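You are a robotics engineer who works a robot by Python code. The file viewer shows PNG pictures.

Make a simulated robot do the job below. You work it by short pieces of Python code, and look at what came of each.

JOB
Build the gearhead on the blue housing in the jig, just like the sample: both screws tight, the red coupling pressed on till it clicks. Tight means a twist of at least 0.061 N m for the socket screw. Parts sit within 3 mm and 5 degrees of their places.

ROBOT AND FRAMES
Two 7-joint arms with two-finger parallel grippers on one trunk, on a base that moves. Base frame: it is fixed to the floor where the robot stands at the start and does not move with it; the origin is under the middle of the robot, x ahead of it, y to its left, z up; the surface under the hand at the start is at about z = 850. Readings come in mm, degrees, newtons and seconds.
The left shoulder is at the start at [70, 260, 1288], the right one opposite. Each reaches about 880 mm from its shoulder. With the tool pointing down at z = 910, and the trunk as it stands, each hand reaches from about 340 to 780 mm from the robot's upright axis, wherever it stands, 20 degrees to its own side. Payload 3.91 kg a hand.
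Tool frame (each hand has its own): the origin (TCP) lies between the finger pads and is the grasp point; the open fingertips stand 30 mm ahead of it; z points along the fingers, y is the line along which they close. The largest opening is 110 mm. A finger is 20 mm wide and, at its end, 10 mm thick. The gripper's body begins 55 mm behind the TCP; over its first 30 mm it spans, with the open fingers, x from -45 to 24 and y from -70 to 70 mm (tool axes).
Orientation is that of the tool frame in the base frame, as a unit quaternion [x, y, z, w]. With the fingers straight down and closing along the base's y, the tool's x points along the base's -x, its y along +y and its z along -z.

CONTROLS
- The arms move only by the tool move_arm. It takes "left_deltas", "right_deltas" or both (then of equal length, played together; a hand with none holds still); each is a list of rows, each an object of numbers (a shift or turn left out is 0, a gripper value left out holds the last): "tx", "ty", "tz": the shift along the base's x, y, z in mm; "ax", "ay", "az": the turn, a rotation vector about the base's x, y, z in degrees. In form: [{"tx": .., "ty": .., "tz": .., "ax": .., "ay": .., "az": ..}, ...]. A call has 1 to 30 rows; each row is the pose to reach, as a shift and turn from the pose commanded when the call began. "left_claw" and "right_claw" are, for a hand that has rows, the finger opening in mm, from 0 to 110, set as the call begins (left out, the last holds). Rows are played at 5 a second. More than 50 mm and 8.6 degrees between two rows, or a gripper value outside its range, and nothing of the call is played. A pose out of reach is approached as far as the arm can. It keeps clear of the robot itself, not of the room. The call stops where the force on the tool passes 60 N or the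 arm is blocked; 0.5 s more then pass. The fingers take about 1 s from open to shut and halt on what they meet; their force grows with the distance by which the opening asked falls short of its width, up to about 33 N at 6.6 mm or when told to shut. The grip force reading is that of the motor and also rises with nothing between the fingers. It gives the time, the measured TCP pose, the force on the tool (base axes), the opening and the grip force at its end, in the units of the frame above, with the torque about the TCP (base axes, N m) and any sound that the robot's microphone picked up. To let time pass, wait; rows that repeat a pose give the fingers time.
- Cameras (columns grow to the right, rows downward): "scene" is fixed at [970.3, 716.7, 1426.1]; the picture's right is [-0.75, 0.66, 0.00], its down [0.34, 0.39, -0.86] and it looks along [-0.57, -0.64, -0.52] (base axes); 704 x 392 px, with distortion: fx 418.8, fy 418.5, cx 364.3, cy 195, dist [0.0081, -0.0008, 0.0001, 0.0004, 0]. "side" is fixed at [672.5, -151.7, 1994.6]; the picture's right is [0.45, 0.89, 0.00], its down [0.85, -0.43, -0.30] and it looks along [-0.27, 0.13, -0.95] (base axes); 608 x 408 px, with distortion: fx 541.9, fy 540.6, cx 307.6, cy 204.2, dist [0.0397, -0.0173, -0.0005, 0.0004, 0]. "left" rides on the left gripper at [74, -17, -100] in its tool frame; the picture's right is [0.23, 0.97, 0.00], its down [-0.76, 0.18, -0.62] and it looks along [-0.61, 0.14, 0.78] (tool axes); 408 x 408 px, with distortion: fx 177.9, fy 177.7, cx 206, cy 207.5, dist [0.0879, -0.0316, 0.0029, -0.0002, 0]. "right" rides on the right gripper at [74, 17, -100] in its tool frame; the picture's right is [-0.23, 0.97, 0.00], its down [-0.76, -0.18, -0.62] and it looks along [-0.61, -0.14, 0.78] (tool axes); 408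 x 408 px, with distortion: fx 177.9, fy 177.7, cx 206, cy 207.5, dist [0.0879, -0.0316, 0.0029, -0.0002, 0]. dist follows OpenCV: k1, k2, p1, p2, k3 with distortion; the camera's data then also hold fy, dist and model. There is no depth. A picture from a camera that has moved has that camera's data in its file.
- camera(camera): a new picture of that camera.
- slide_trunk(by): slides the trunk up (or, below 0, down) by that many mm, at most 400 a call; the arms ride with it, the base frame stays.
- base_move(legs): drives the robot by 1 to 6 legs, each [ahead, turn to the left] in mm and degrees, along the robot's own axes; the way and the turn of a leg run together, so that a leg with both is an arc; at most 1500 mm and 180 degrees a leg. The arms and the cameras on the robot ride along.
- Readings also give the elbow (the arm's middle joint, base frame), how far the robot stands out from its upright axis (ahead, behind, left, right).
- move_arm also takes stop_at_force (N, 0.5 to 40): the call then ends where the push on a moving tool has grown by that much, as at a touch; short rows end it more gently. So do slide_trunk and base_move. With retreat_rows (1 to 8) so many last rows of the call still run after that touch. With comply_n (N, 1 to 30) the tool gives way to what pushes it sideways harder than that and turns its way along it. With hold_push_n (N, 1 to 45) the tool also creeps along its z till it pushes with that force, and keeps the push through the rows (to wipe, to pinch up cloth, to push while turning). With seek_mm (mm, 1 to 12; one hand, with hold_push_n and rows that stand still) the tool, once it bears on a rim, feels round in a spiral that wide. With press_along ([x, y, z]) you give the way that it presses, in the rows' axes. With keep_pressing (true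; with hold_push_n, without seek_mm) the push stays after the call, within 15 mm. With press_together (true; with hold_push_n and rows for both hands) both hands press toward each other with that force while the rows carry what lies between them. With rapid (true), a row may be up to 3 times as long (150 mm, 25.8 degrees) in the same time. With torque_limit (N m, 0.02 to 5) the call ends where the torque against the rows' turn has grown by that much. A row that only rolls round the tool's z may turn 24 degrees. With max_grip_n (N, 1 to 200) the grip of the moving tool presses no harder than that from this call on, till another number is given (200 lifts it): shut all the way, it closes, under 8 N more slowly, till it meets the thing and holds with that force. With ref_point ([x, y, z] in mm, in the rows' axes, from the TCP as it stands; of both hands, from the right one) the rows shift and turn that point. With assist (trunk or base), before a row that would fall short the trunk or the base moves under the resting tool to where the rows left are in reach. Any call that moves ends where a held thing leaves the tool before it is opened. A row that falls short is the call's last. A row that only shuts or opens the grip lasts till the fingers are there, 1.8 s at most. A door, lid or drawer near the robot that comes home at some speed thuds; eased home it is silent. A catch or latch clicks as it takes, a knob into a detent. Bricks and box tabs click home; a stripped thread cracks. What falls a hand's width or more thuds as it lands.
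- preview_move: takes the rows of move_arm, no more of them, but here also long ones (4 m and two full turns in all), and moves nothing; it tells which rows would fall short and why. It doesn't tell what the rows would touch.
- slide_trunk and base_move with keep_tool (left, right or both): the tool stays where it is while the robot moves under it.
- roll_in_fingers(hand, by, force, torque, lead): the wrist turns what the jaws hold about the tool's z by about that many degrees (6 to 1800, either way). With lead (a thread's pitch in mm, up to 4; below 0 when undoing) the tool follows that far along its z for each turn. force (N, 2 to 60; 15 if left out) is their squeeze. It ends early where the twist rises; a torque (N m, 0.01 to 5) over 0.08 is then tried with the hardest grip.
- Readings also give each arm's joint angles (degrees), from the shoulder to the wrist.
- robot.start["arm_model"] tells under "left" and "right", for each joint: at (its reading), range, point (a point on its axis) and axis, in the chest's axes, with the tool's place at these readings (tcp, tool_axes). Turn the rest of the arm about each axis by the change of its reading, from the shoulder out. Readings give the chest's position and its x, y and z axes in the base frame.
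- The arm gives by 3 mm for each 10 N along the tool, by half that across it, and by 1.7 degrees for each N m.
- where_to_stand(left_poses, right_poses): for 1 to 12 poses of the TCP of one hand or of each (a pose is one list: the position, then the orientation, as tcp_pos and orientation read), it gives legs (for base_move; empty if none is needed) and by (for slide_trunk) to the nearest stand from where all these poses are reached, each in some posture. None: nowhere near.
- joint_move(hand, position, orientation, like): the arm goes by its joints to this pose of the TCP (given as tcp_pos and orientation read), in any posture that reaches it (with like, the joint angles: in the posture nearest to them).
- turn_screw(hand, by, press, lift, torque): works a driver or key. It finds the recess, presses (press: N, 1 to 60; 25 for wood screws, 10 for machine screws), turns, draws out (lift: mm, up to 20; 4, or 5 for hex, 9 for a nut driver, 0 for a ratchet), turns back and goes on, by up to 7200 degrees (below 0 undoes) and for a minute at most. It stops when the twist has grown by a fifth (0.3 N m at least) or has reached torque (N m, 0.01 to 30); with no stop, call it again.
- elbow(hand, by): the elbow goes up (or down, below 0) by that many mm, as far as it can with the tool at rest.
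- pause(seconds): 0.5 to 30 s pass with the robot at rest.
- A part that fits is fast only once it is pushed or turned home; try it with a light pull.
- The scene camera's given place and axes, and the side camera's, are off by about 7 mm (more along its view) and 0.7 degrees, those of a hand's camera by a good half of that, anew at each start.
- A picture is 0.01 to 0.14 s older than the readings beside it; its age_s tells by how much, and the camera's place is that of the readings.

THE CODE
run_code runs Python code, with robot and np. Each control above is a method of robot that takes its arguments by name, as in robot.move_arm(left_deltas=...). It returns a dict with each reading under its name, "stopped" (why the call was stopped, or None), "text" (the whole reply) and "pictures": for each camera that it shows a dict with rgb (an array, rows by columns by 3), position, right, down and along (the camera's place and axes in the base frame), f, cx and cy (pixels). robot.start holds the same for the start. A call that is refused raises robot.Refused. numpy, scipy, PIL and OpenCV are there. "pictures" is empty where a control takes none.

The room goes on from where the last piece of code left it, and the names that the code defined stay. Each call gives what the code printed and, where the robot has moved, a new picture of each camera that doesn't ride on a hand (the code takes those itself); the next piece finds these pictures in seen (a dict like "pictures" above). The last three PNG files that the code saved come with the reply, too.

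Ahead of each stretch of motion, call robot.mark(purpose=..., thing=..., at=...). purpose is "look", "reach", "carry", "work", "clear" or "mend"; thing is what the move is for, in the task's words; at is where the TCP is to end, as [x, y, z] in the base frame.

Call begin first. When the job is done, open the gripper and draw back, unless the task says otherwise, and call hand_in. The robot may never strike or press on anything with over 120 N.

Request:
begin()

```text
The code runs in /workdir/runs/start0.
time: 0.0
left_tcp_pos: [317.3, 8.1, 1179.6]
left_orientation: [-0.001, 1.0, -0.001, 0.0]
left_ft_force: [0.2, 0.0, 0.3]
left_wrist_torque: [-0.04, 0.0, 0.01]
left_grip_width: 110.0
left_gripper_force: 0.2
left_joint angles: [129.5, 1.0, -95.9, 127.7, -60.1, 27.5, -137.9]
left_elbow: [362.7, 237.4, 1528.8]
right_tcp_pos: [453.7, -442.3, 1136.6]
right_orientation: [0.0, 1.0, -0.001, 0.0]
right_ft_force: [-0.5, -0.4, -0.7]
right_wrist_torque: [0.0, -0.02, 0.0]
right_grip_width: 109.7
right_gripper_force: 0.1
right_joint angles: [-34.0, 133.0, 23.7, 112.9, -59.0, 24.6, 141.4]
right_elbow: [243.1, -525.6, 1491.3]
trunk travel left (down, up): [-798.0, 142.0]
robot x, y, heading: [3.6, 0.2, -0.2]
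stands out: [507.0, 284.0, 323.0, 612.0]
chest position: [0.1, -0.7, 1288.0]
chest axes: [[1.0, 0.0, -0.0001], [0.0, 1.0, 0.0002], [0.0001, -0.0002, 1.0]]
at 0 s; pictures: scene, side
```

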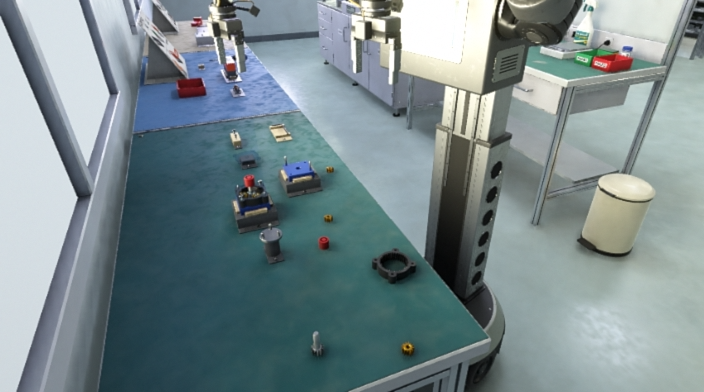

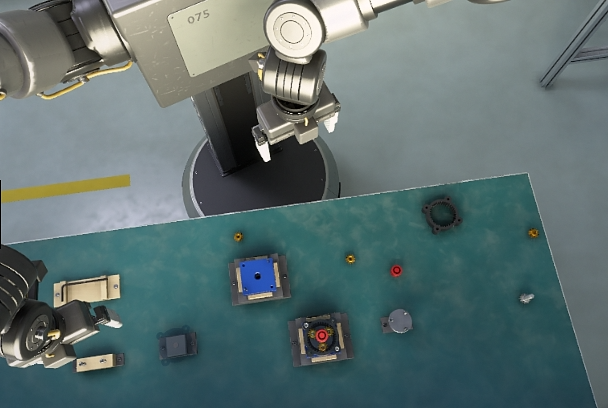

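```python
import cv2
from PIL import Image
print(robot.start.keys())
print(robot.start['arm_model'])
P={}
for c in ['scene','side','left','right']:
    r=robot.camera(camera=c)
    P[c]=r['pictures'][c]
    print(c,{k:v for k,v in P[c].items() if k!='rgb'})
def save(img,name,s=1,box=None):
    if box: img=img[box[1]:box[3],box[0]:box[2]]
    img=cv2.resize(np.ascontiguousarray(img),None,fx=s,fy=s,interpolation=cv2.INTER_CUBIC)
    Image.fromarray(img).save(name)
save(P['side']['rgb'],'a.png',3,(30,170,570,408))
save(P['scene']['rgb'],'b.png',4,(200,110,450,380))
save(np.hstack([P['left']['rgb'],P['right']['rgb']]),'c.png',2)
```

```text
dict_keys(['stopped', 'text', 'time', 'left_tcp_pos', 'left_orientation', 'left_ft_force', 'left_wrist_torque', 'left_grip_width', 'left_gripper_force', 'left_joint angles', 'left_elbow', 'right_tcp_pos', 'right_orientation', 'right_ft_force', 'right_wrist_torque', 'right_grip_width', 'right_gripper_force', 'right_joint angles', 'right_elbow', 'trunk travel left (down, up)', 'robot x, y, heading', 'stands out', 'chest position', 'chest axes', 'pictures', 'arm_model'])
{'left': {'at': [129.47, 1.04, -95.89, 127.69, -60.09, 27.46, -137.93], 'range': [[-66.0, 170.0], [-23.0, 147.0], [-147.0, 147.0], [2.0, 144.0], [-84.0, 84.0], [-115.0, 115.0], [-172.0, 172.0]], 'point': [[69.8, 188.0, 0.0], [69.8, 260.4, 0.0], [157.4, 262.5, 72.2], [364.3, 236.5, 238.5], [289.8, 32.8, 150.2], [316.4, 8.8, 81.4], [316.4, 8.8, 26.4]], 'axis': [[0.0, -1.0, 0.0002], [-0.6357, 0.0002, 0.7719], [-0.7718, -0.0182, -0.6356], [0.6309, 0.1025, -0.769], [-0.6592, 0.5936, -0.4617], [0.6693, 0.743, -0.0003], [-0.0003, 0.0007, 1.0]], 'slides': [False, False, False, False, False, False, False], 'tcp': [316.4, 8.7, -108.6], 'tool_axes': [[-1.0, -0.0011, -0.0003], [-0.0011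, 1.0, -0.0007], [0.0003, -0.0007, -1.0]]}, 'right': {'at': [-34.03, 133.02, 23.69, 112.87, -59.04, 24.6, 141.43], 'range': [[-66.0, 170.0], [-23.0, 147.0], [-147.0, 147.0], [2.0, 144.0], [-84.0, 84.0], [-115.0, 115.0], [-172.0, 172.0]], 'point': [[69.8, -187.5, 0.1], [69.8, -259.9, 0.1], [113.1, -342.9, 64.3], [242.9, -528.0, 205.8], [427.9, -421.0, 110.2], [453.2, -441.2, 39.7], [453.2, -441.2, -15.3]], 'axis': [[0.0, -1.0, 0.0002], [-0.8288, 0.0001, 0.5596], [0.3818, -0.731, 0.5656], [0.0416, 0.6249, 0.7796], [0.7107, -0.567, 0.4166], [0.6237, 0.7817, -0.0001], [0.0002, -0.0003, -1.0]], 'slides': [False, False, False, False, False, False, False], 'tcp': [453.2, -441.2, -150.3], 'tool_axes': [[-1.0, 0.0003, -0.0002], [0.0003, 1.0, -0.0003], [0.0002, -0.0003, -1.0]]}}
scene {'position': array([ 970.3,  716.7, 1426.1]), 'right': array([-0.7505,  0.6609,  0.    ]), 'down': array([ 0.341 ,  0.3872, -0.8566]), 'along': array([-0.5661, -0.6429, -0.5159]), 'f': 418.8, 'cx': 364.3, 'cy': 195.0, 'fy': 418.5, 'dist': array([ 0.0081, -0.0008,  0.0001,  0.0004,  0.    ]), 'model': 'radial', 'age_s': 0.098}
side {'position': array([ 672.5, -151.7, 1994.6]), 'right': array([0.448, 0.894, 0.   ]), 'down': array([ 0.8531, -0.4275, -0.299 ]), 'along': array([-0.2673,  0.134 , -0.9542]), 'f': 541.9, 'cx': 307.6, 'cy': 204.2, 'fy': 540.6, 'dist': array([ 0.0397, -0.0173, -0.0005,  0.0004,  0.    ]), 'model': 'radial', 'age_s': 0.096}
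left {'position': array([ 242.4,   -9.6, 1279.8]), 'right': array([-2.275e-01,  9.738e-01, -3.000e-04]), 'down': array([0.7614, 0.1782, 0.6233]), 'along': array([ 0.607 ,  0.1416, -0.782 ]), 'f': 177.9, 'cx': 206.0, 'cy': 207.5, 'fy': 177.7, 'dist': array([ 0.0879, -0.0316,  0.0029, -0.0002,  0.    ]), 'model': 'radial', 'age_s': 0.104}
right {'position': array([ 378.3, -425. , 1237.2]), 'right': array([0.2285, 0.9736, 0.0012]), 'down': array([ 0.7616, -0.1796,  0.6227]), 'along': array([ 0.6065, -0.1414, -0.7824]), 'f': 177.9, 'cx': 206.0, 'cy': 207.5, 'fy': 177.7, 'dist': array([ 0.0879, -0.0316,  0.0029, -0.0002,  0.    ]), 'model': 'radial', 'age_s': 0.118}
at 0 s; pictures: a.png, b.png, c.png
```

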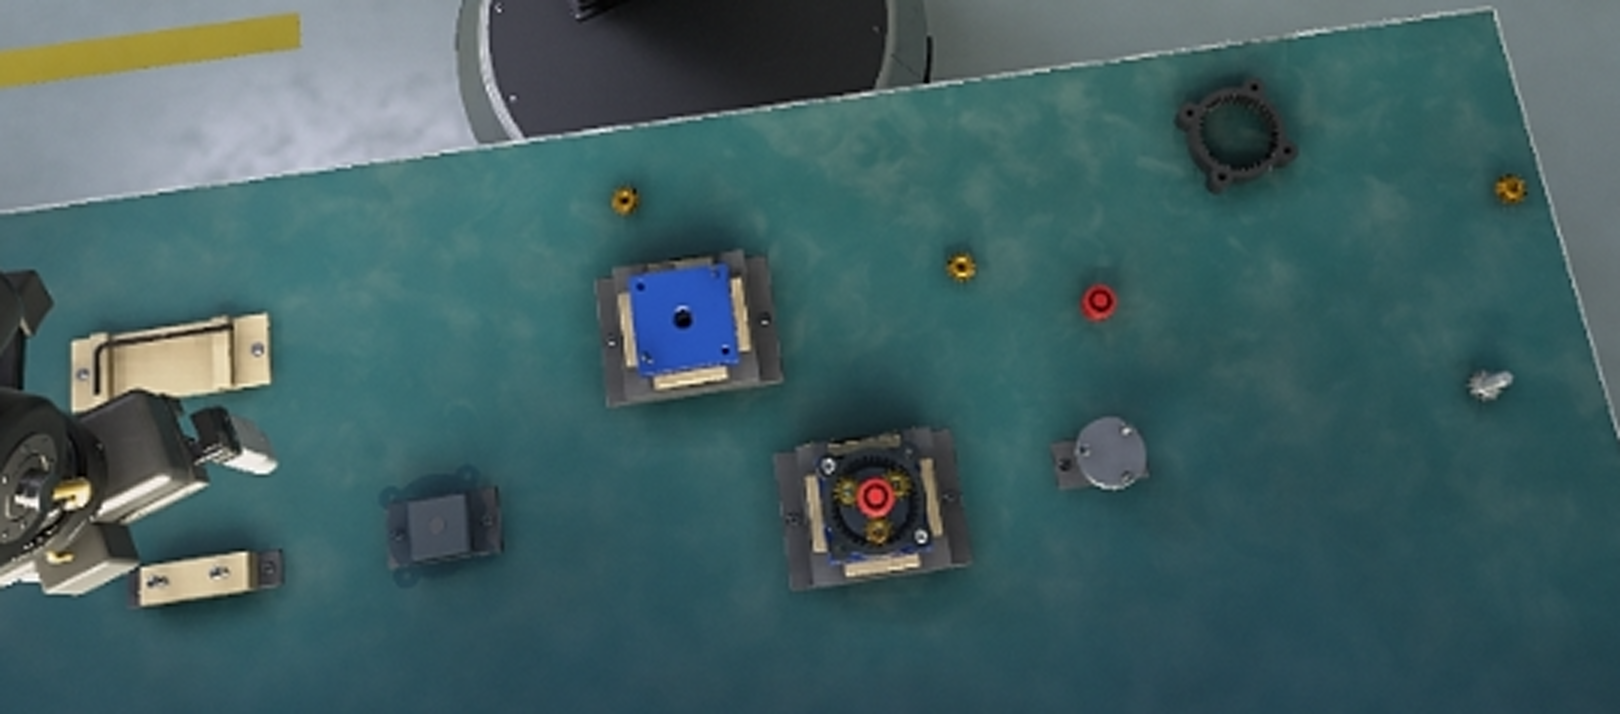

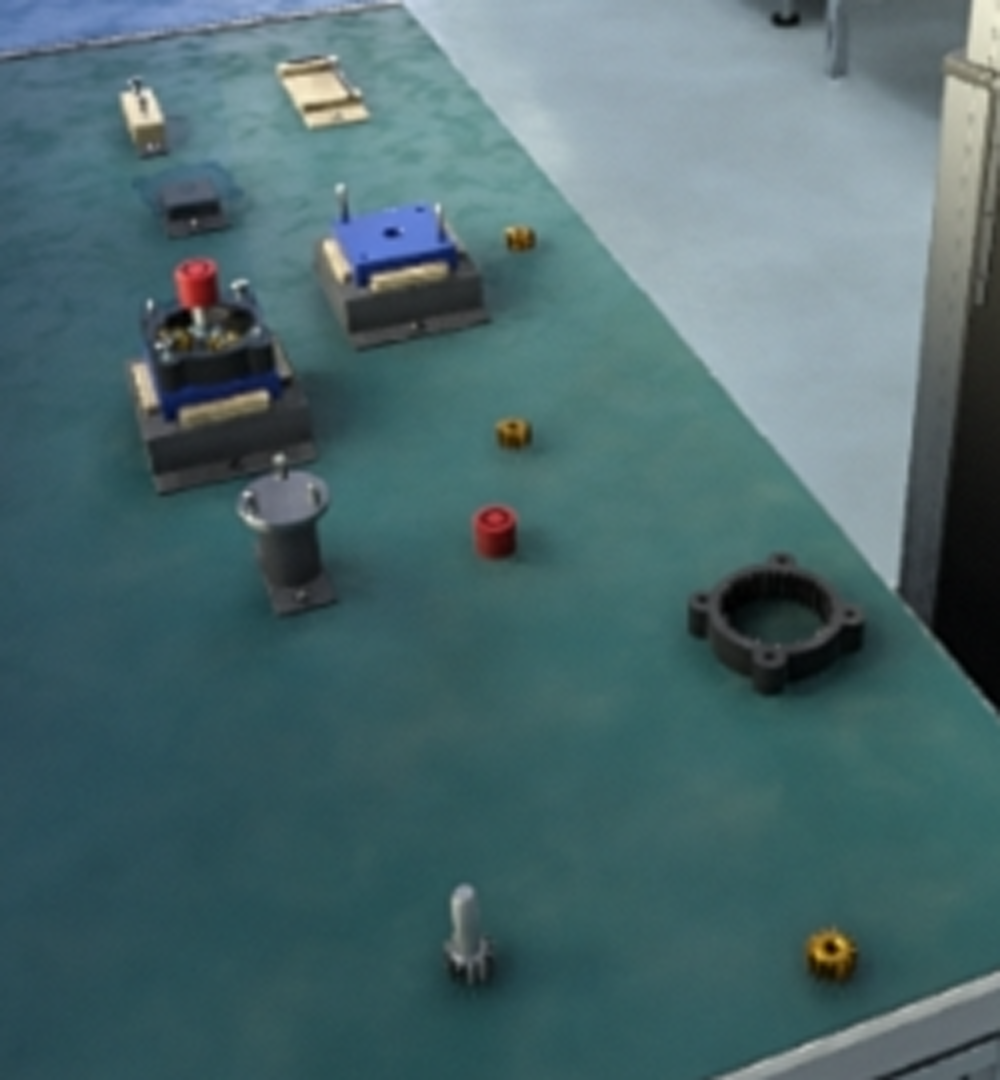

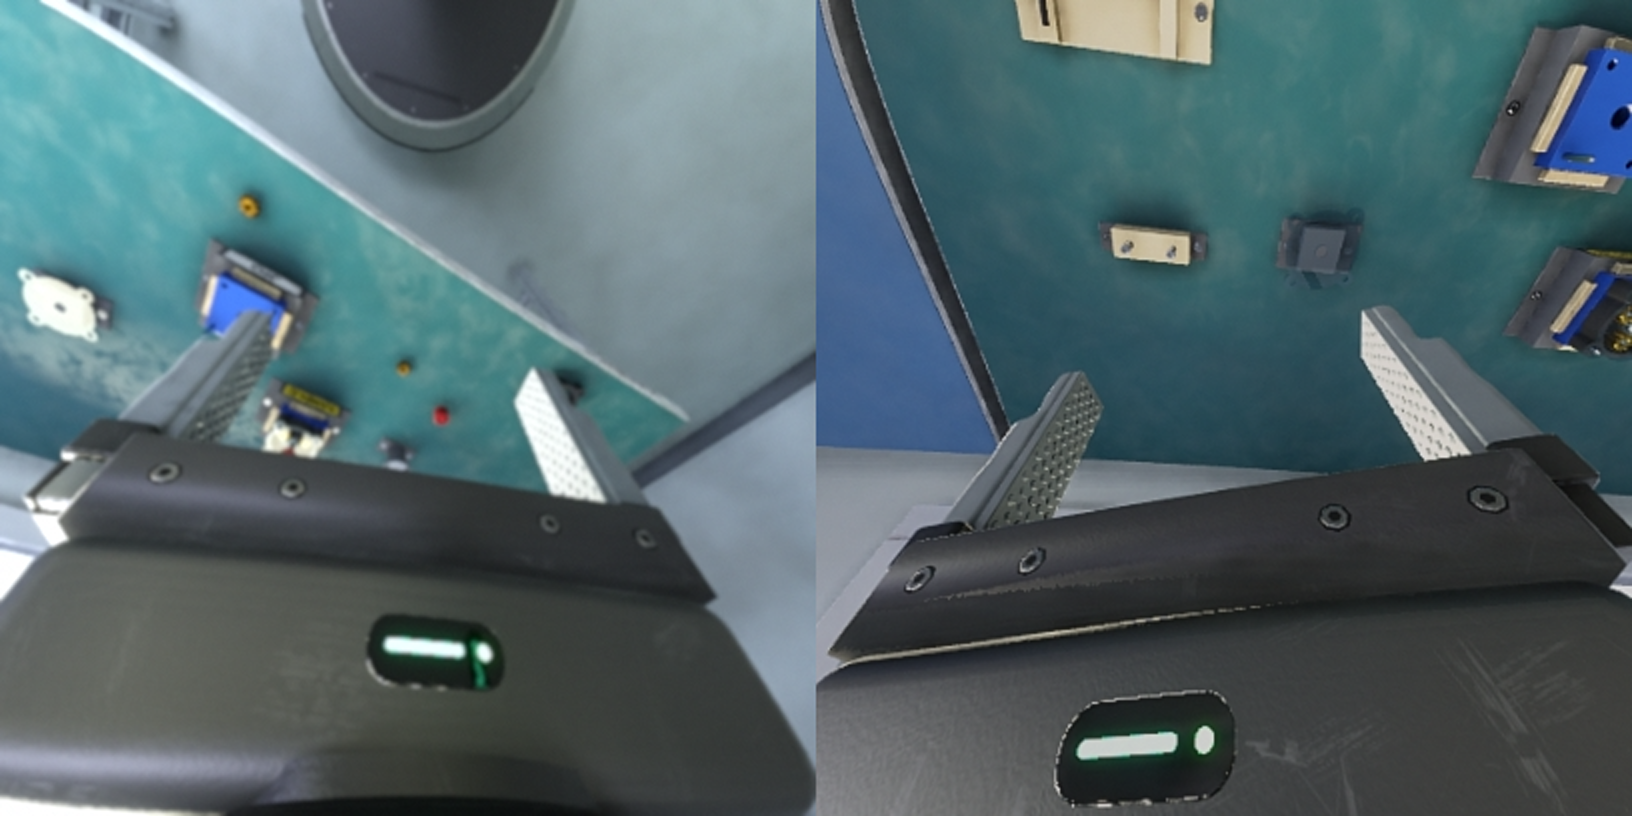

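```python
def avg(c,n=8):
    ps=[robot.camera(camera=c)['pictures'][c] for i in range(n)]
    p=dict(ps[-1]); p['rgb']=np.mean([q['rgb'].astype(float) for q in ps],0).round().astype(np.uint8)
    p['sd']=np.std([q['rgb'].astype(float) for q in ps],0).mean()
    return p
for c in ['scene','side','left','right']:
    P[c]=avg(c,4); print(P[c]['sd'])
def crop(img,cx,cy,h,s,g=1.0):
    im=cv2.getRectSubPix(np.ascontiguousarray(img),(2*h,2*h),(cx-0.5,cy-0.5))
    im=cv2.resize(im,None,fx=s,fy=s,interpolation=cv2.INTER_LANCZOS4)
    if g!=1: im=(255*(im/255.)**g).astype(np.uint8)
    return im
S=P['side']['rgb'];C=P['scene']['rgb']
save(np.vstack([np.hstack([crop(S,322,338,36,10,.7),crop(S,260,278,36,10,.7)]),np.hstack([crop(C,255,203,36,10,.7),crop(C,300,175,36,10,.7)])]),'a.png')
save(np.vstack([np.hstack([crop(S,442,215,24,10,.7),crop(S,400,322,24,10,.7),crop(S,178,345,24,10,.7)]),np.hstack([crop(C,394,265,24,10,.7),crop(C,272,243,24,10,.7),crop(C,248,158,24,10,.7)])]),'b.png')
save(np.vstack([np.hstack([crop(S,88,290,40,6,.7),crop(S,98,362,24,10,.7),crop(P['right']['rgb'],168,122,30,8,1)]),np.hstack([crop(C,281,132,24,10,.7),crop(C,236,138,24,10,.7),crop(C,317,343,24,10,.7)])]),'c.png')
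print(robot.camera(camera='side')['text'])
```

```text
0.6032457243999837
0.6034851924684843
6.577415787940347
2.1422833807853965
taken
at 0 s; pictures: a.png, b.png, c.png
```

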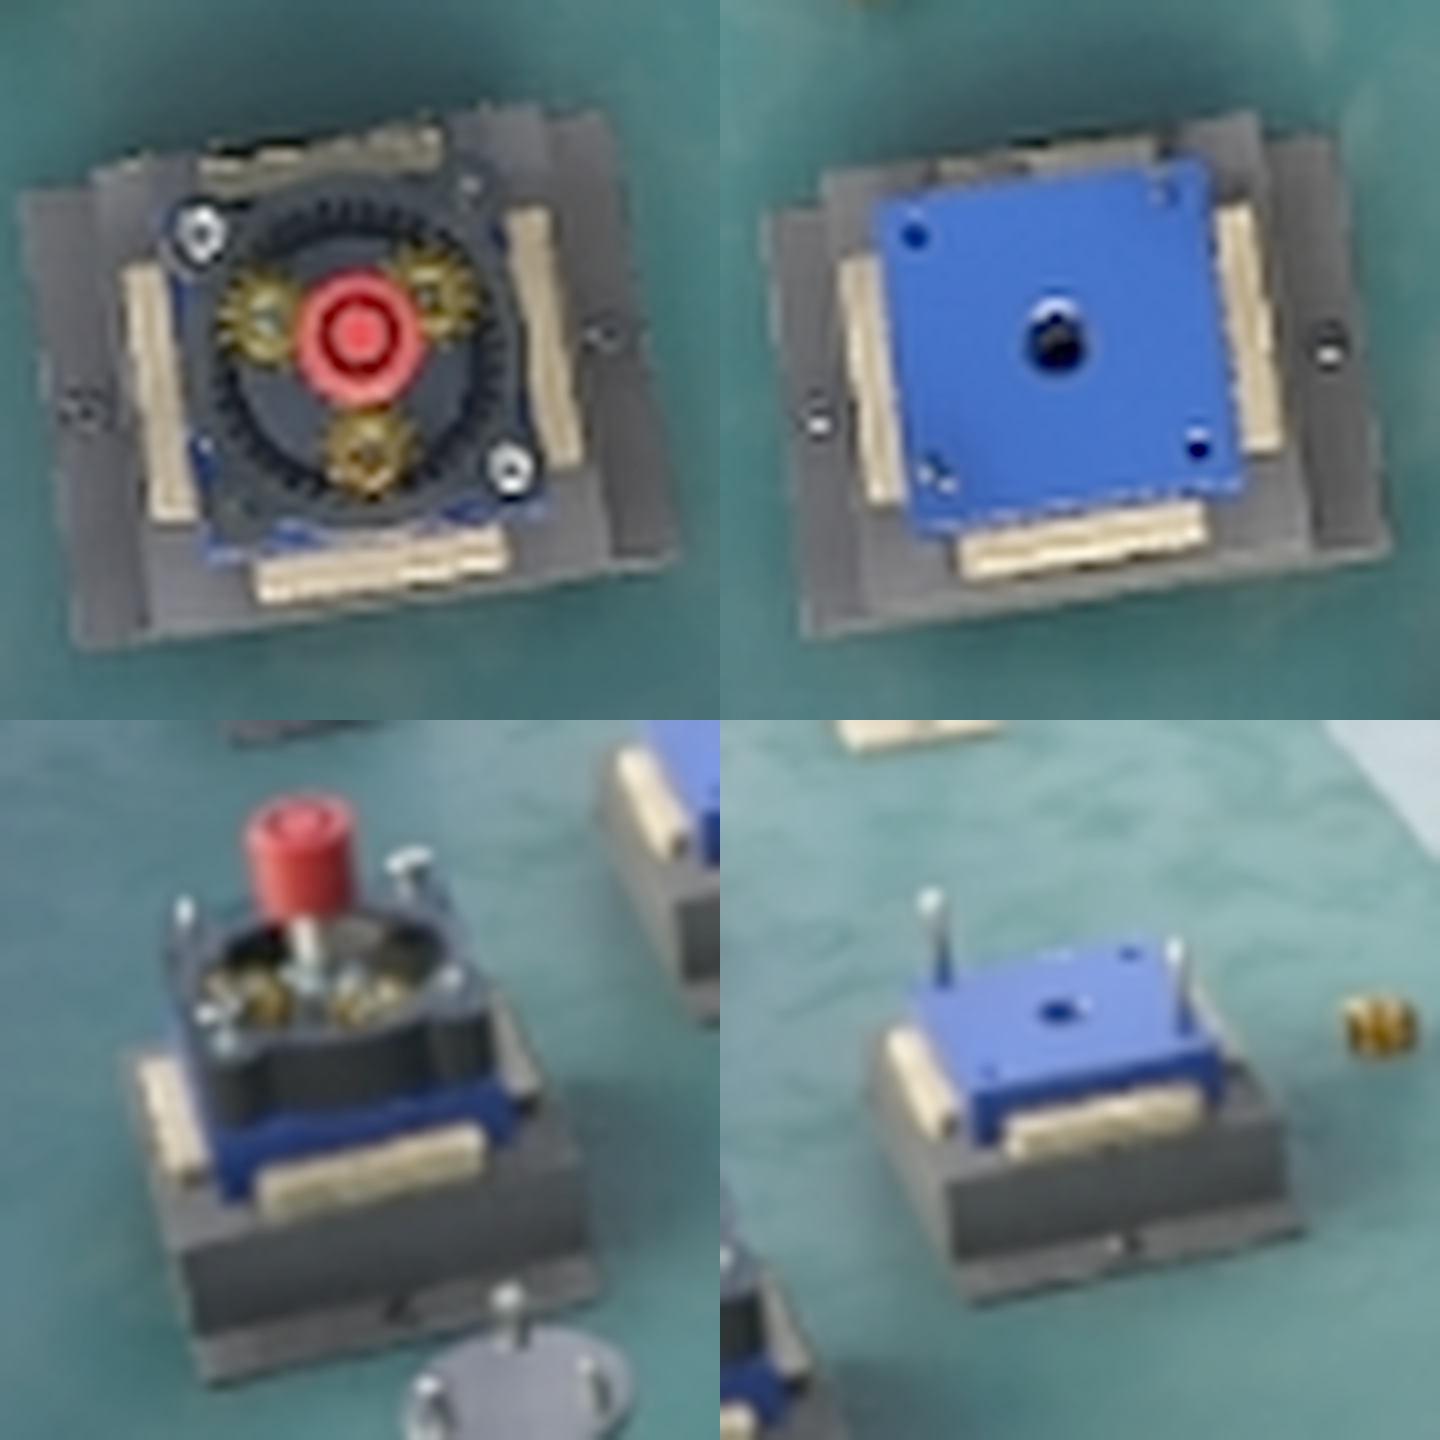

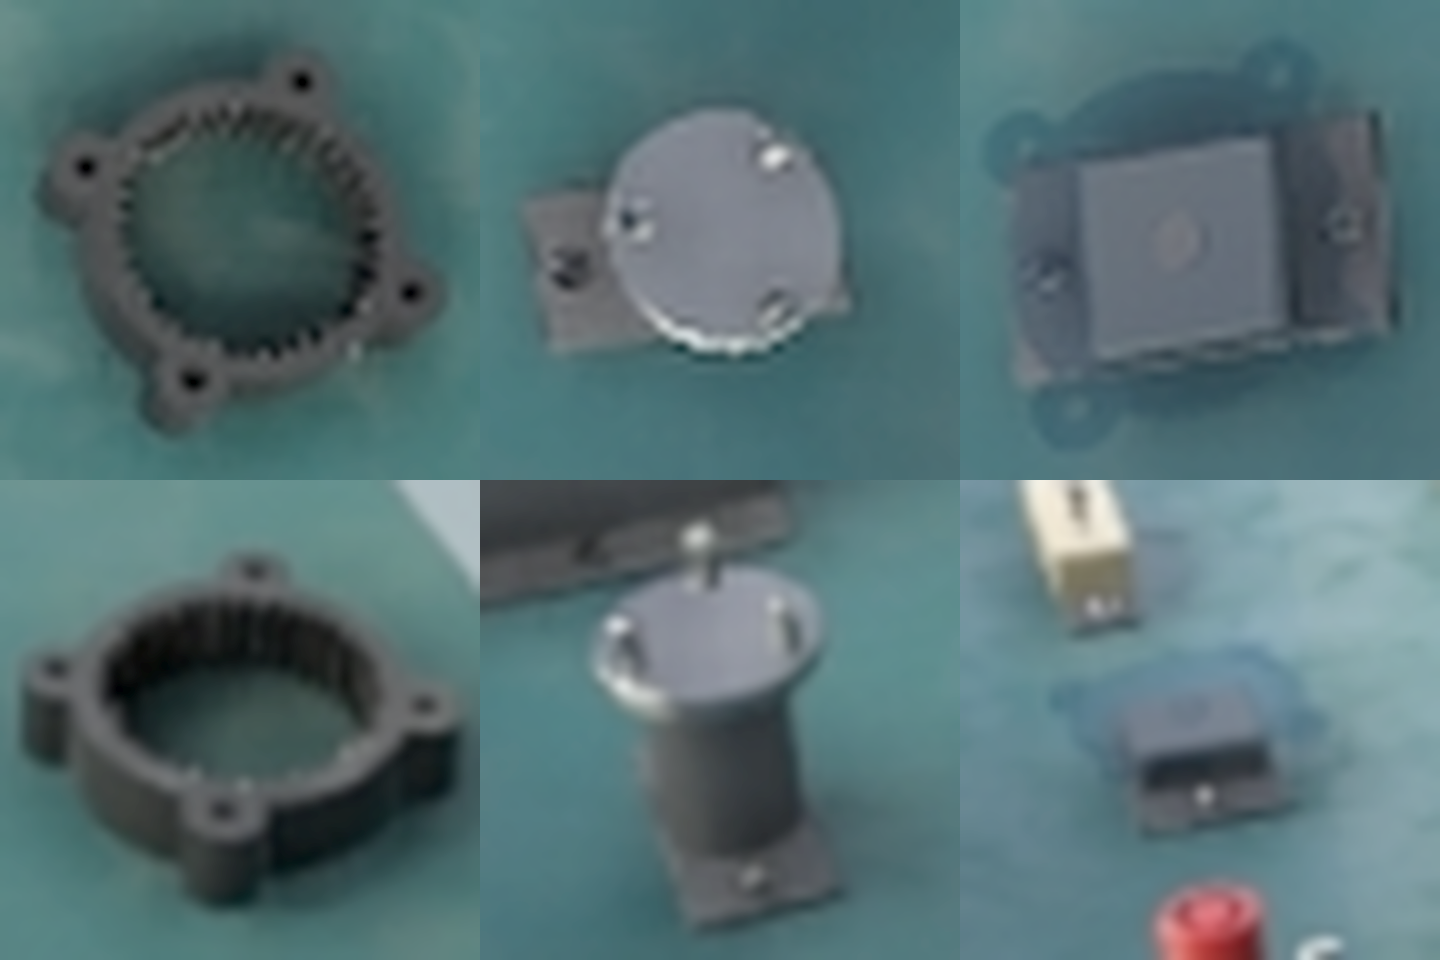

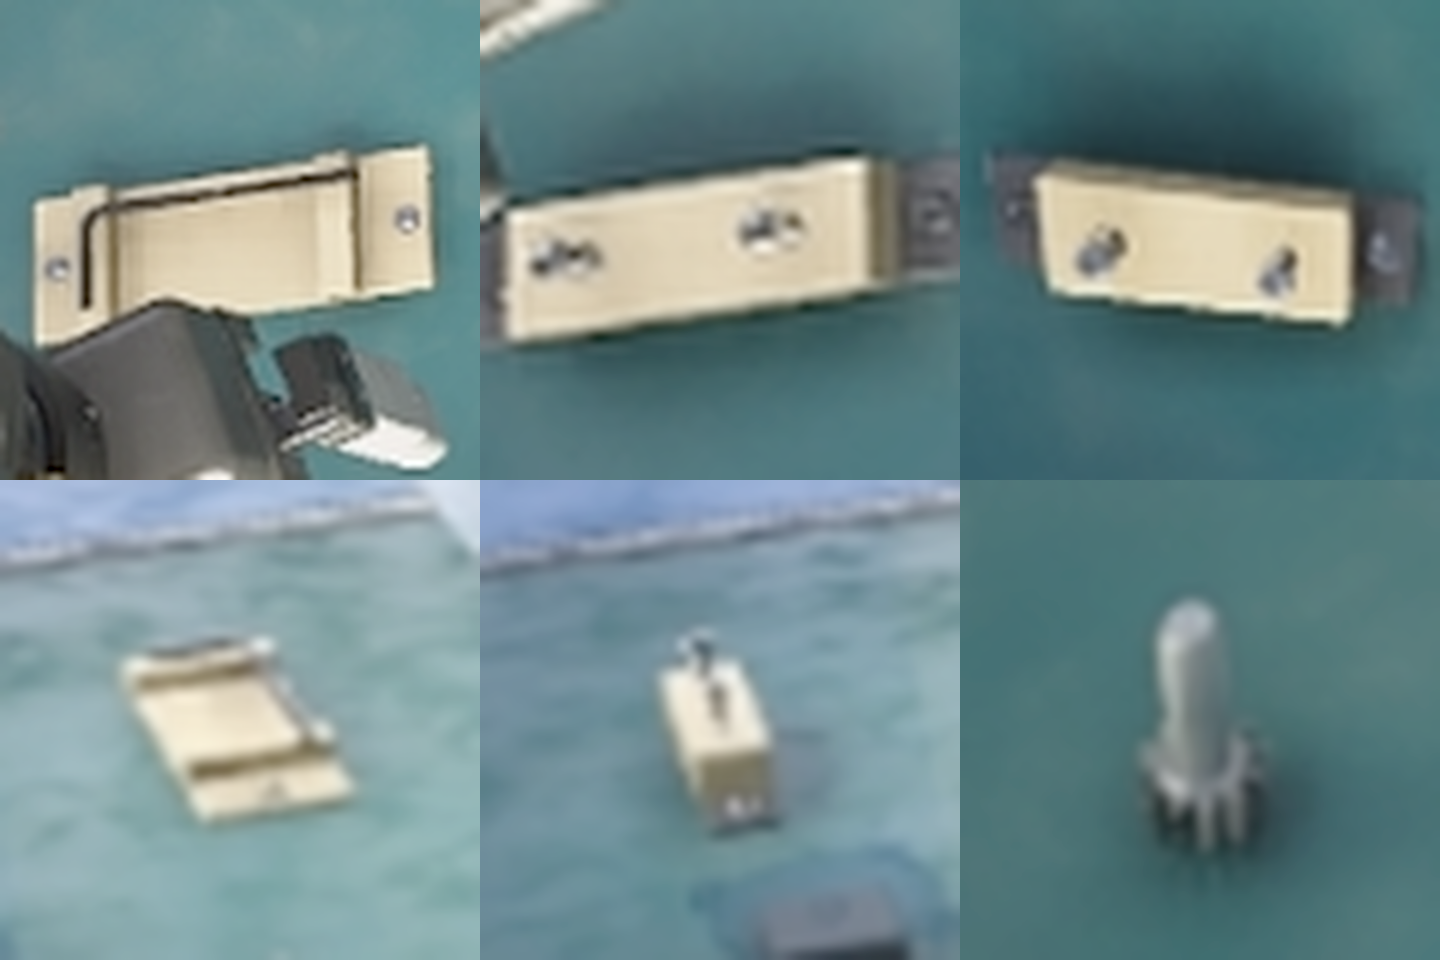

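```python
from scipy.spatial.transform import Rotation as Rot
from scipy.optimize import least_squares
np.set_printoptions(precision=2,suppress=True,linewidth=150)
def camR(p):
    M=np.array([p['right'],p['down'],p['along']],float)
    u,s,vt=np.linalg.svd(M); return u@vt
def K(p): return np.array([[p['f'],0,p['cx']],[0,p['fy'],p['cy']],[0,0,1.]])
def proj(p,X):
    X=np.atleast_2d(np.array(X,float)); Y=(X-p['position'])@camR(p).T
    x=Y[:,0]/Y[:,2];y=Y[:,1]/Y[:,2];k1,k2,p1,p2,k3=p['dist'];r2=x*x+y*y
    d=1+k1*r2+k2*r2*r2+k3*r2**3
    xd=x*d+2*p1*x*y+p2*(r2+2*x*x); yd=y*d+p1*(r2+2*y*y)+2*p2*x*y
    return np.c_[xd*p['f']+p['cx'],yd*p['fy']+p['cy']]
def ray(p,uv):
    uv=np.array(uv,float).reshape(-1,1,2)
    n=cv2.undistortPointsIter(uv,K(p),np.array(p['dist'],float),None,None,(3,50,1e-9)).reshape(-1,2)
    d=np.c_[n,np.ones(len(n))]@camR(p); return d/np.linalg.norm(d,axis=1)[:,None]
def onz(p,uv,z):
    d=ray(p,uv); t=(z-p['position'][2])/d[:,2]; return (p['position']+d*t[:,None]).squeeze()
def tri(obs):
    A=np.zeros((3,3));b=np.zeros(3)
    for p,uv in obs:
        d=ray(p,uv)[0];M=np.eye(3)-np.outer(d,d);A+=M;b+=M@p['position']
    X=np.linalg.solve(A,b); return X,[ (proj(p,X)[0]-uv).round(1) for p,uv in obs]
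def c2p(cx,cy,h,s,x,y): # crop coords -> pixel
    return (cx-h+(x+.5)/s-.5, cy-h+(y+.5)/s-.5)
pts={
'bore':(c2p(260,278,36,10,1056-720,338),c2p(300,175,36,10,1060-720,1011-720)),
'hA':(c2p(260,278,36,10,915-720,236),c2p(300,175,36,10,1130-720,954-720)),
'hB':(c2p(260,278,36,10,1198-720,446),c2p(300,175,36,10,990-720,1073-720)),
'dowC':(c2p(260,278,36,10,928-720,466),c2p(300,175,36,10,931-720,897-720)),
'dowD':(c2p(260,278,36,10,1160-720,186),c2p(300,175,36,10,1176-720,945-720)),
'jigbolt':(c2p(260,278,36,10,1328-720,350),c2p(300,175,36,10,1125-720,1243-720)),
'sbolt':(c2p(322,338,36,10,603,335),c2p(255,203,36,10,395,1307-720)),
'scoup':(c2p(322,338,36,10,358,333),c2p(255,203,36,10,300,822-720)),
'sscA':(c2p(322,338,36,10,200,235),c2p(255,203,36,10,409,860-720)),
'sscB':(c2p(322,338,36,10,511,469),c2p(255,203,36,10,217,1012-720)),
'r1':(c2p(442,215,24,10,302,81),c2p(394,265,24,10,427,705-480)),
'r2':(c2p(442,215,24,10,86,167),c2p(394,265,24,10,254,570-480)),
'r3':(c2p(442,215,24,10,194,381),c2p(394,265,24,10,56,668-480)),
'r4':(c2p(442,215,24,10,411,293),c2p(394,265,24,10,222,809-480)),
'cp1':(c2p(400,322,24,10,634-480,217),c2p(272,243,24,10,698-480,535-480)),
'cp2':(c2p(400,322,24,10,780-480,152),c2p(272,243,24,10,780-480,603-480)),
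'cp3':(c2p(400,322,24,10,783-480,300),c2p(272,243,24,10,618-480,625-480)),
'cbolt':(c2p(400,322,24,10,570-480,267),None),
'cov':(c2p(178,345,24,10,1177-960,242),c2p(248,158,24,10,1190-960,712-480)),
'covbolt':(c2p(178,345,24,10,1345-960,225),c2p(248,158,24,10,1205-960,795-480)),
'pl1':((30+625/3-.33,170+200/3-.33),(200+520/4-.37,110+233/4-.37)),
'pl2':((30+961/3-.33,170+266/3-.33),(200+514/4-.37,110+427/4-.37)),
'pl3':((30+1513/3-.33,170+187/3-.33),(200+832/4-.37,110+946/4-.37)),
'coup':((30+1101/3-.33,170+298/3-.33),(200+495/4-.37,110+517/4-.37)),
'sun':((30+1506/3-.33,170+378/3-.33),c2p(317,343,24,10,1191-960,615-480)),
}
for k,(a,b) in pts.items():
    if b: print(k,*tri([(P['side'],a),(P['scene'],b)]))
for k,uv,z in [('sc1',c2p(98,362,24,10,548-480,260),900),('sc2',c2p(98,362,24,10,757-480,230),900),('keybend',c2p(88,290,40,6,90,212),870),('keyend',c2p(88,290,40,6,355,174),870),('keyshort',c2p(88,290,40,6,86,306),870)]:
    print(k,onz(P['side'],uv,z))
print(onz(P['side'],[(0,244),(527,173),(594,407)],850))
```

```text
bore [ 450.71 -154.46  908.71] [array([ 0. , -3.6]), array([-2.6,  0.7])]
hA [ 418.1  -170.72  908.51] [array([ 0.1, -4.1]), array([-2.9,  0.8])]
hB [ 483.18 -138.34  907.96] [array([-0. , -3.6]), array([-2.7,  0.7])]
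dowC [ 467.53 -187.25  936.03] [array([-0. , -3.9]), array([-2.8,  0.7])]
dowD [ 435.83 -121.99  934.9 ] [array([ 0.1, -4.7]), array([-3.4,  1. ])]
jigbolt [ 469.08 -104.36  865.51] [array([-0., -4.]), array([-3.1,  0.9])]
sbolt [634.33 -46.32 863.94] [array([-0.3, -3. ]), array([-2.5,  0.6])]
scoup [616.54 -95.79 965.39] [array([-0.3, -3.4]), array([-2.7,  0.6])]
sscA [ 584.48 -112.49  936.32] [array([-0.2, -3.8]), array([-3. ,  0.7])]
sscB [650.29 -79.92 935.21] [array([-0.4, -3.2]), array([-2.7,  0.6])]
r1 [476.   288.74 872.98] [array([ 0.4, -3.9]), array([-4. ,  1.5])]
r2 [472.31 236.29 874.19] [array([ 0.3, -3.8]), array([-3.7,  1.4])]
r3 [524.21 232.08 874.07] [array([ 0.2, -3.7]), array([-3.7,  1.3])]
r4 [528.09 283.92 873.33] [array([ 0.2, -3.7]), array([-3.8,  1.4])]
cp1 [648.52  41.17 919.8 ] [array([-0.3, -3.2]), array([-2.9,  0.7])]
cp2 [649.39  73.24 919.74] [array([-0.4, -3.7]), array([-3.4,  0.9])]
cp3 [676.05  58.66 919.83] [array([-0.3, -2.6]), array([-2.4,  0.6])]
cov [ 497.93 -358.24  882.53] [array([-0.1, -3.9]), array([-2.6,  0.5])]
covbolt [ 509.06 -329.77  869.85] [array([-0.1, -3.4]), array([-2.3,  0.5])]
pl1 [ 347.24 -154.48  871.66] [array([ 0.2, -4.4]), array([-3.1,  1. ])]
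pl2 [496.73  36.81 868.08] [array([ 0., -4.]), array([-3.4,  1.1])]
pl3 [622.1  416.97 862.53] [array([ 0.2, -3.5]), array([-4.3,  1.6])]
coup [562.92 110.62 877.03] [array([-0.1, -3.3]), array([-3. ,  0.9])]
sun [732.17 320.27 896.54] [array([-0.4, -3.3]), array([-4. ,  1.3])]
sc1 [ 457.93 -533.01  900.  ]
sc2 [ 470.77 -495.59  900.  ]
keybend [ 287.47 -524.15  870.  ]
keyend [ 315.76 -438.99  870.  ]
keyshort [ 317.56 -535.77  870.  ]
[[ 136.89 -620.26  850.  ]
 [ 506.42  481.04  850.  ]
 [ 975.85  323.08  850.  ]]
at 0 s; pictures: none, as the robot has not moved
```

```python
st=robot.start
def Tool(r,h): return np.array(r[h+'_tcp_pos'],float),Rot.from_quat(r[h+'_orientation']).as_matrix()
def over(p,X,s=3,box=None,col=(255,0,0),g=1,r=2):
    im=p['rgb']; x0=y0=0
    if box: x0,y0=box[:2]; im=im[box[1]:box[3],box[0]:box[2]]
    im=cv2.resize(np.ascontiguousarray(im),None,fx=s,fy=s,interpolation=cv2.INTER_LANCZOS4)
    if g!=1: im=(255*(im/255.)**g).astype(np.uint8)
    if X is not None and len(X):
      for u,v in proj(p,X):
        if abs(u)<3000 and abs(v)<3000: cv2.circle(im,(int(round(((u-x0+.5)*s-.5)*16)),int(round(((v-y0+.5)*s-.5)*16))),r*16,col,-1,cv2.LINE_AA,4)
    return im
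ims=[]
for h in ['left','right']:
    t,R=Tool(st,h)
    F=[[x,y,z] for x in(-10,10) for y in(-55,55) for z in (30,20,10,0,-10,-20,-30)]+[[0,65,30],[0,-65,30],[0,55,30],[0,-55,30]]
    ims.append(over(P[h],t+np.array(F)@R.T,5,(30,130,350,280)))
save(np.vstack(ims),'a.png')
def Rdown(yaw): return Rot.from_euler('z',yaw,degrees=True).as_matrix()@np.diag([-1.,1,-1])
def q(yaw): return list(Rot.from_matrix(Rdown(yaw)).as_quat())
for nm,p,y in [('sun',[732,320,905],0),('pl3',[622,417,885],0),('car',[658,58,930],-20),('hous',[451,-154,935],-20),('ring',[500,260,885],0)]:
    print(nm,robot.where_to_stand(left_poses=[p+q(y)])['text'])
print(robot.where_to_stand(left_poses=[[735,320,905]+q(0),[735,320,1000]+q(0),[451,-154,935]+q(-20),[451,-154,1050]+q(-20),[658,58,1020]+q(-20)],right_poses=[[347,-154,885]+q(0),[451,-154,935]+q(-20),[451,-154,1050]+q(-20),[458,-533,930]+q(-20)])['text'])
print(robot.preview_move(left_deltas=[dict(tx=340,ty=50,tz=-240,az=-20),dict(tx=134,ty=-162,tz=-240,az=-20),dict(tx=418,ty=312,tz=-275,az=0)])['text'])
```

```text
sun legs: [[150.0, 0.0]]
by: 0.0
pl3 legs: [[75.0, 0.0]]
by: 0.0
car legs: [[0.0, -45.0], [106.1, 0.0], [0.0, 45.0]]
by: 0.0
hous legs: [[0.0, -90.0], [75.0, 0.0], [0.0, 90.0]]
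by: 0.0
ring legs: []
by: 0.0
legs: [[0.0, -90.0], [-75.0, 0.0], [0.0, 60.0]]
by: -100.0
left hand would fall short: row 1, 2, 3 (row 1: joint 3, 7 at its end (1 is at the shoulder); short by 186.0 mm and 9.0 degrees; the last pose is in reach with the trunk moved by -50.0 mm; with assist the robot looks for a place from which the rows are in reach)
at 0 s; pictures: scene, side, a.png
```

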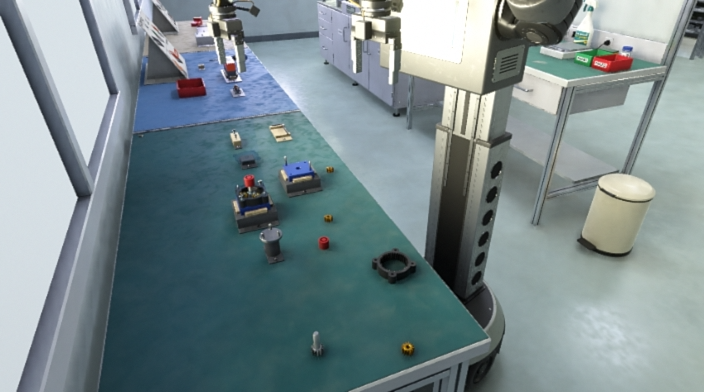

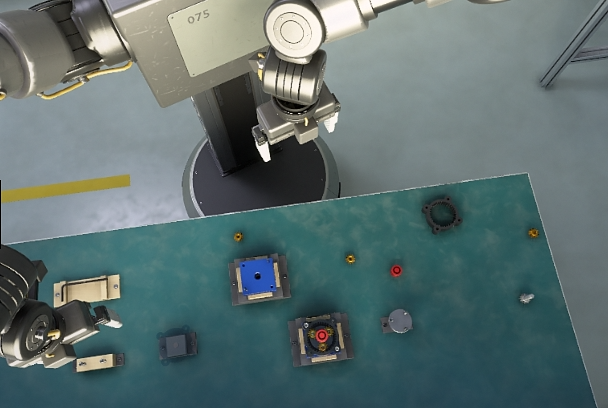

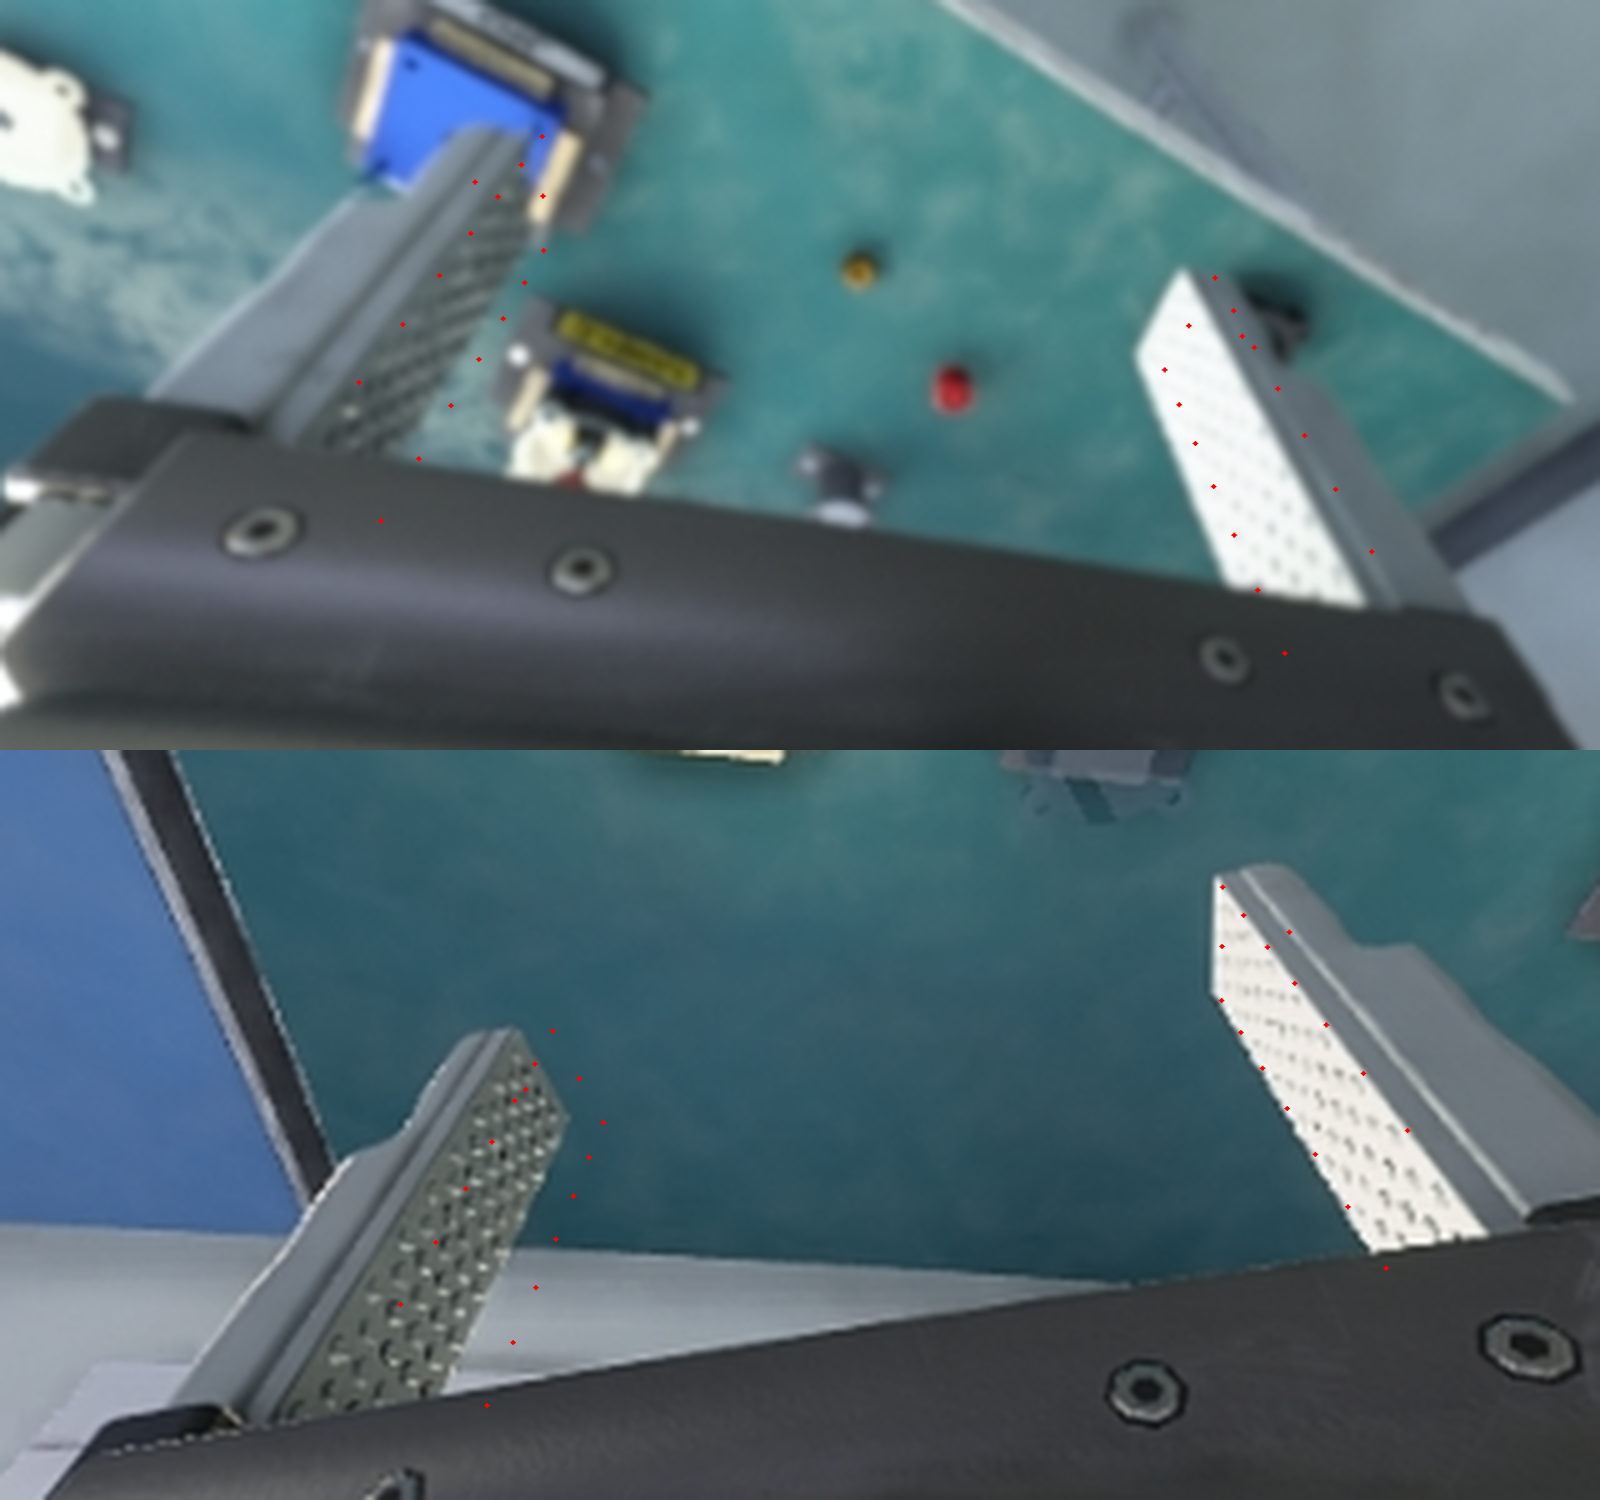

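```python
AM=st['arm_model']
def fk(h,qq,chest=(0,-0.7,1288),full=False):
    m=AM[h];R=np.eye(3);t=np.zeros(3);pts=[]
    for i in range(7):
        a=np.array(m['axis'][i]);a=a/np.linalg.norm(a);p=np.array(m['point'][i])
        pts.append(R@p+t+chest)
        Ri=cv2.Rodrigues(a*np.radians(qq[i]-m['at'][i]))[0]
        t=R@(p-Ri@p)+t;R=R@Ri
    T=R@np.array(m['tcp'])+t+chest; RR=R@np.array(m['tool_axes']).T
    return (T,RR,np.array(pts)) if full else (T,RR)
def ik(h,pos,R,q0,cz=1288,w=0.3):
    rg=np.array(AM[h]['range']);mid=rg.mean(1);hw=(rg[:,1]-rg[:,0])/2
    def f(x):
        T,RR=fk(h,x,(0,-0.7,cz))
        return np.r_[T-pos,cv2.Rodrigues(RR@R.T)[0].ravel()*300,w*((x-mid)/hw)**3]
    s=least_squares(f,np.clip(q0,rg[:,0]+1,rg[:,1]-1),bounds=(rg[:,0],rg[:,1]),max_nfev=80)
    return s.x,np.linalg.norm(s.fun[:6]),np.min(hw-abs(s.x-mid))
import time
t0=time.time()
rng=np.random.default_rng(0)
TL=[('car',[658,58,930],-20),('hous',[451,-154,935],-20),('hous-65',[451,-154,935],-65),('housup',[451,-154,1030],-20),('ring',[500,260,885],0),('pl3',[622,417,885],0),('sun',[735,320,905],0)]
for cz in (1288,1188):
  for nm,p,y in TL:
    sols=[]
    for q0 in [AM['left']['at'],[30,40,-20,80,0,40,0],[60,80,-60,80,-30,40,-90],[-30,110,20,100,-50,30,-140]]:
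        x,e,m=ik('left',np.array(p),Rdown(y),np.array(q0,float),cz,3)
        if not any(np.abs(x-s[0]).max()<10 for s in sols): sols.append((x,e,m))
    for x,e,m in sols: print(cz,nm,x.round(0),round(e,1),round(m),fk('left',x,(0,0,cz),True)[2][3].round())
print(time.time()-t0)
```

```text
1288 car [ 109.  -13. -147.   82.  -31.   17. -172.] 142.7 0 [ 424.  161. 1382.]
1288 car [ 63. -11.  -5.  27. -65. -91.  58.] 0.1 12 [ 414.  184. 1148.]
1288 car [ -66.  147.   60.  124.  -51.   -5. -172.] 307.9 0 [ 379.  444. 1409.]
1288 hous [ 106.  -23. -130.   87.  -40.   14. -172.] 54.9 0 [ 402.   91. 1361.]
1288 hous [  33.  -23.  -54.   77.   32. -115.    7.] 21.4 0 [ 269.   89. 1014.]
1288 hous [ -66.  147.   67.  136.  -44.    0. -172.] 347.9 0 [ 379.  443. 1412.]
1288 hous-65 [ 104.  -23. -114.  118.  -67.  -18. -172.] 212.7 0 [ 400.   87. 1357.]
1288 hous-65 [  33.  -23.  -54.   77.   32. -115.  -38.] 21.4 0 [ 269.   89. 1014.]
1288 hous-65 [ 80. -23. -94.  59. -84.  -8. 107.] 8.1 0 [ 400.   84. 1226.]
1288 hous-65 [ -66.  147.   84.  144.  -54.    7. -172.] 438.5 0 [ 376.  441. 1421.]
1288 housup [ 118.  -23. -125.   87.  -40.   25. -172.] 35.3 0 [ 378.   89. 1429.]
1288 housup [  35.  -23.  -52.   84.   26. -115.   12.] 78.8 0 [ 281.   90. 1023.]
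1288 housup [ -66.  147.   75.  135.  -48.    5. -172.] 310.7 0 [ 378.  441. 1417.]
1288 ring [ 104.   13. -147.  111.  -41.   -7. -172.] 77.0 0 [ 437.  329. 1353.]
1288 ring [  17.    0.   -0.  102.    0. -115.   -0.] 27.8 0 [209. 261. 935.]
1288 ring [ -66.  147.   39.  127.  -47.  -10. -172.] 142.1 0 [ 379.  450. 1399.]
1288 pl3 [ 103.   21. -147.   99.  -48.   -8. -172.] 197.8 0 [ 426.  379. 1343.]
1288 pl3 [  83.   32. -112.   51.  -66.   11.  112.] 0.0 18 [ 401.  438. 1236.]
1288 pl3 [  66.   29. -147.    2.   43.   86. -172.] 162.0 0 [ 370.  428. 1126.]
1288 pl3 [ -66.  147.   28.  110.  -41.   -9. -172.] 220.0 0 [ 378.  454. 1395.]
1288 sun [ 102.   11. -147.   77.  -38.   10. -172.] 198.8 0 [ 442.  315. 1340.]
1288 sun [ 69.   5.   2.  11.  -0. -80.  -5.] 3.7 9 [ 432.  293. 1179.]
1288 sun [ -66.  147.   33.  100.  -33.    3. -172.] 260.8 0 [ 379.  452. 1397.]
1188 car [ 120.  -12. -147.   84.  -27.   27. -172.] 128.5 0 [ 401.  168. 1348.]
1188 car [ 81. -11.  -8.   8. -84. -84.  76.] 0.6 0 [ 440.  182. 1162.]
1188 car [  56.  -16.  -11.   58.    0. -115.   -1.] 9.7 0 [ 388.  152. 1011.]
1188 car [ -66.  147.   69.  124.  -58.   -1. -172.] 272.8 0 [ 379.  442. 1313.]
1188 hous [ 118.  -23. -125.   87.  -40.   26. -172.] 34.4 0 [ 376.   89. 1333.]
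1188 hous [  35.  -23.  -52.   85.   26. -115.   13.] 82.0 0 [282.  90. 923.]
1188 hous [ -66.  147.   76.  135.  -48.    5. -172.] 309.1 0 [ 378.  441. 1317.]
1188 hous-65 [ 138.  -23. -132.  106.  -11.   23. -172.] 190.3 0 [ 311.   91. 1428.]
1188 hous-65 [  35.  -23.  -52.   85.   26. -115.  -32.] 82.0 0 [282.  90. 923.]
1188 hous-65 [ 96. -23. -96.  67. -84.   8. 115.] 5.0 0 [ 405.   84. 1220.]
1188 hous-65 [ -66.  147.   93.  144.  -56.   12. -172.] 396.3 0 [ 375.  441. 1325.]
1188 housup [ 130.  -23. -124.   85.  -37.   39. -172.] 21.0 0 [ 339.   89. 1394.]
1188 housup [  41.  -23.  -52.   89.   28. -115.   12.] 141.2 0 [306.  90. 944.]
1188 housup [ -66.  147.   85.  133.  -53.   12. -172.] 286.7 0 [ 376.  441. 1321.]
1188 ring [ 118.   15. -147.  118.  -41.    2. -172.] 65.6 0 [ 408.  344. 1340.]
1188 ring [  19.    0.    0.  108.    0. -115.   -0.] 97.3 0 [224. 261. 841.]
1188 ring [ -66.  147.   51.  127.  -59.   -4. -172.] 89.9 0 [ 380.  446. 1305.]
1188 pl3 [ 115.   23. -147.  106.  -50.   -2. -172.] 191.4 0 [ 402.  392. 1316.]
1188 pl3 [  98.   35. -121.   63.  -69.   18.  119.] 0.0 15 [ 394.  455. 1218.]
1188 pl3 [  79.   24. -147.    2.   84.  115. -119.] 87.2 0 [ 410.  399. 1092.]
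1188 pl3 [ -64.  147.   38.  113.  -55.   -9. -172.] 201.6 0 [ 376.  450. 1308.]
1188 sun [ 113.   12. -147.   82.  -39.   16. -172.] 192.2 0 [ 425.  324. 1307.]
1188 sun [ 71.   8.   7.  24. -34. -97.  25.] 0.0 18 [ 434.  315. 1095.]
1188 sun [  83.   14. -147.    2.   84.  115. -109.] 117.9 0 [ 435.  337. 1116.]
1188 sun [ -66.  147.   47.  103.  -50.   -2. -172.] 239.9 0 [ 380.  448. 1303.]
1.4639430046081543
at 0 s; pictures: none, as the robot has not moved
```

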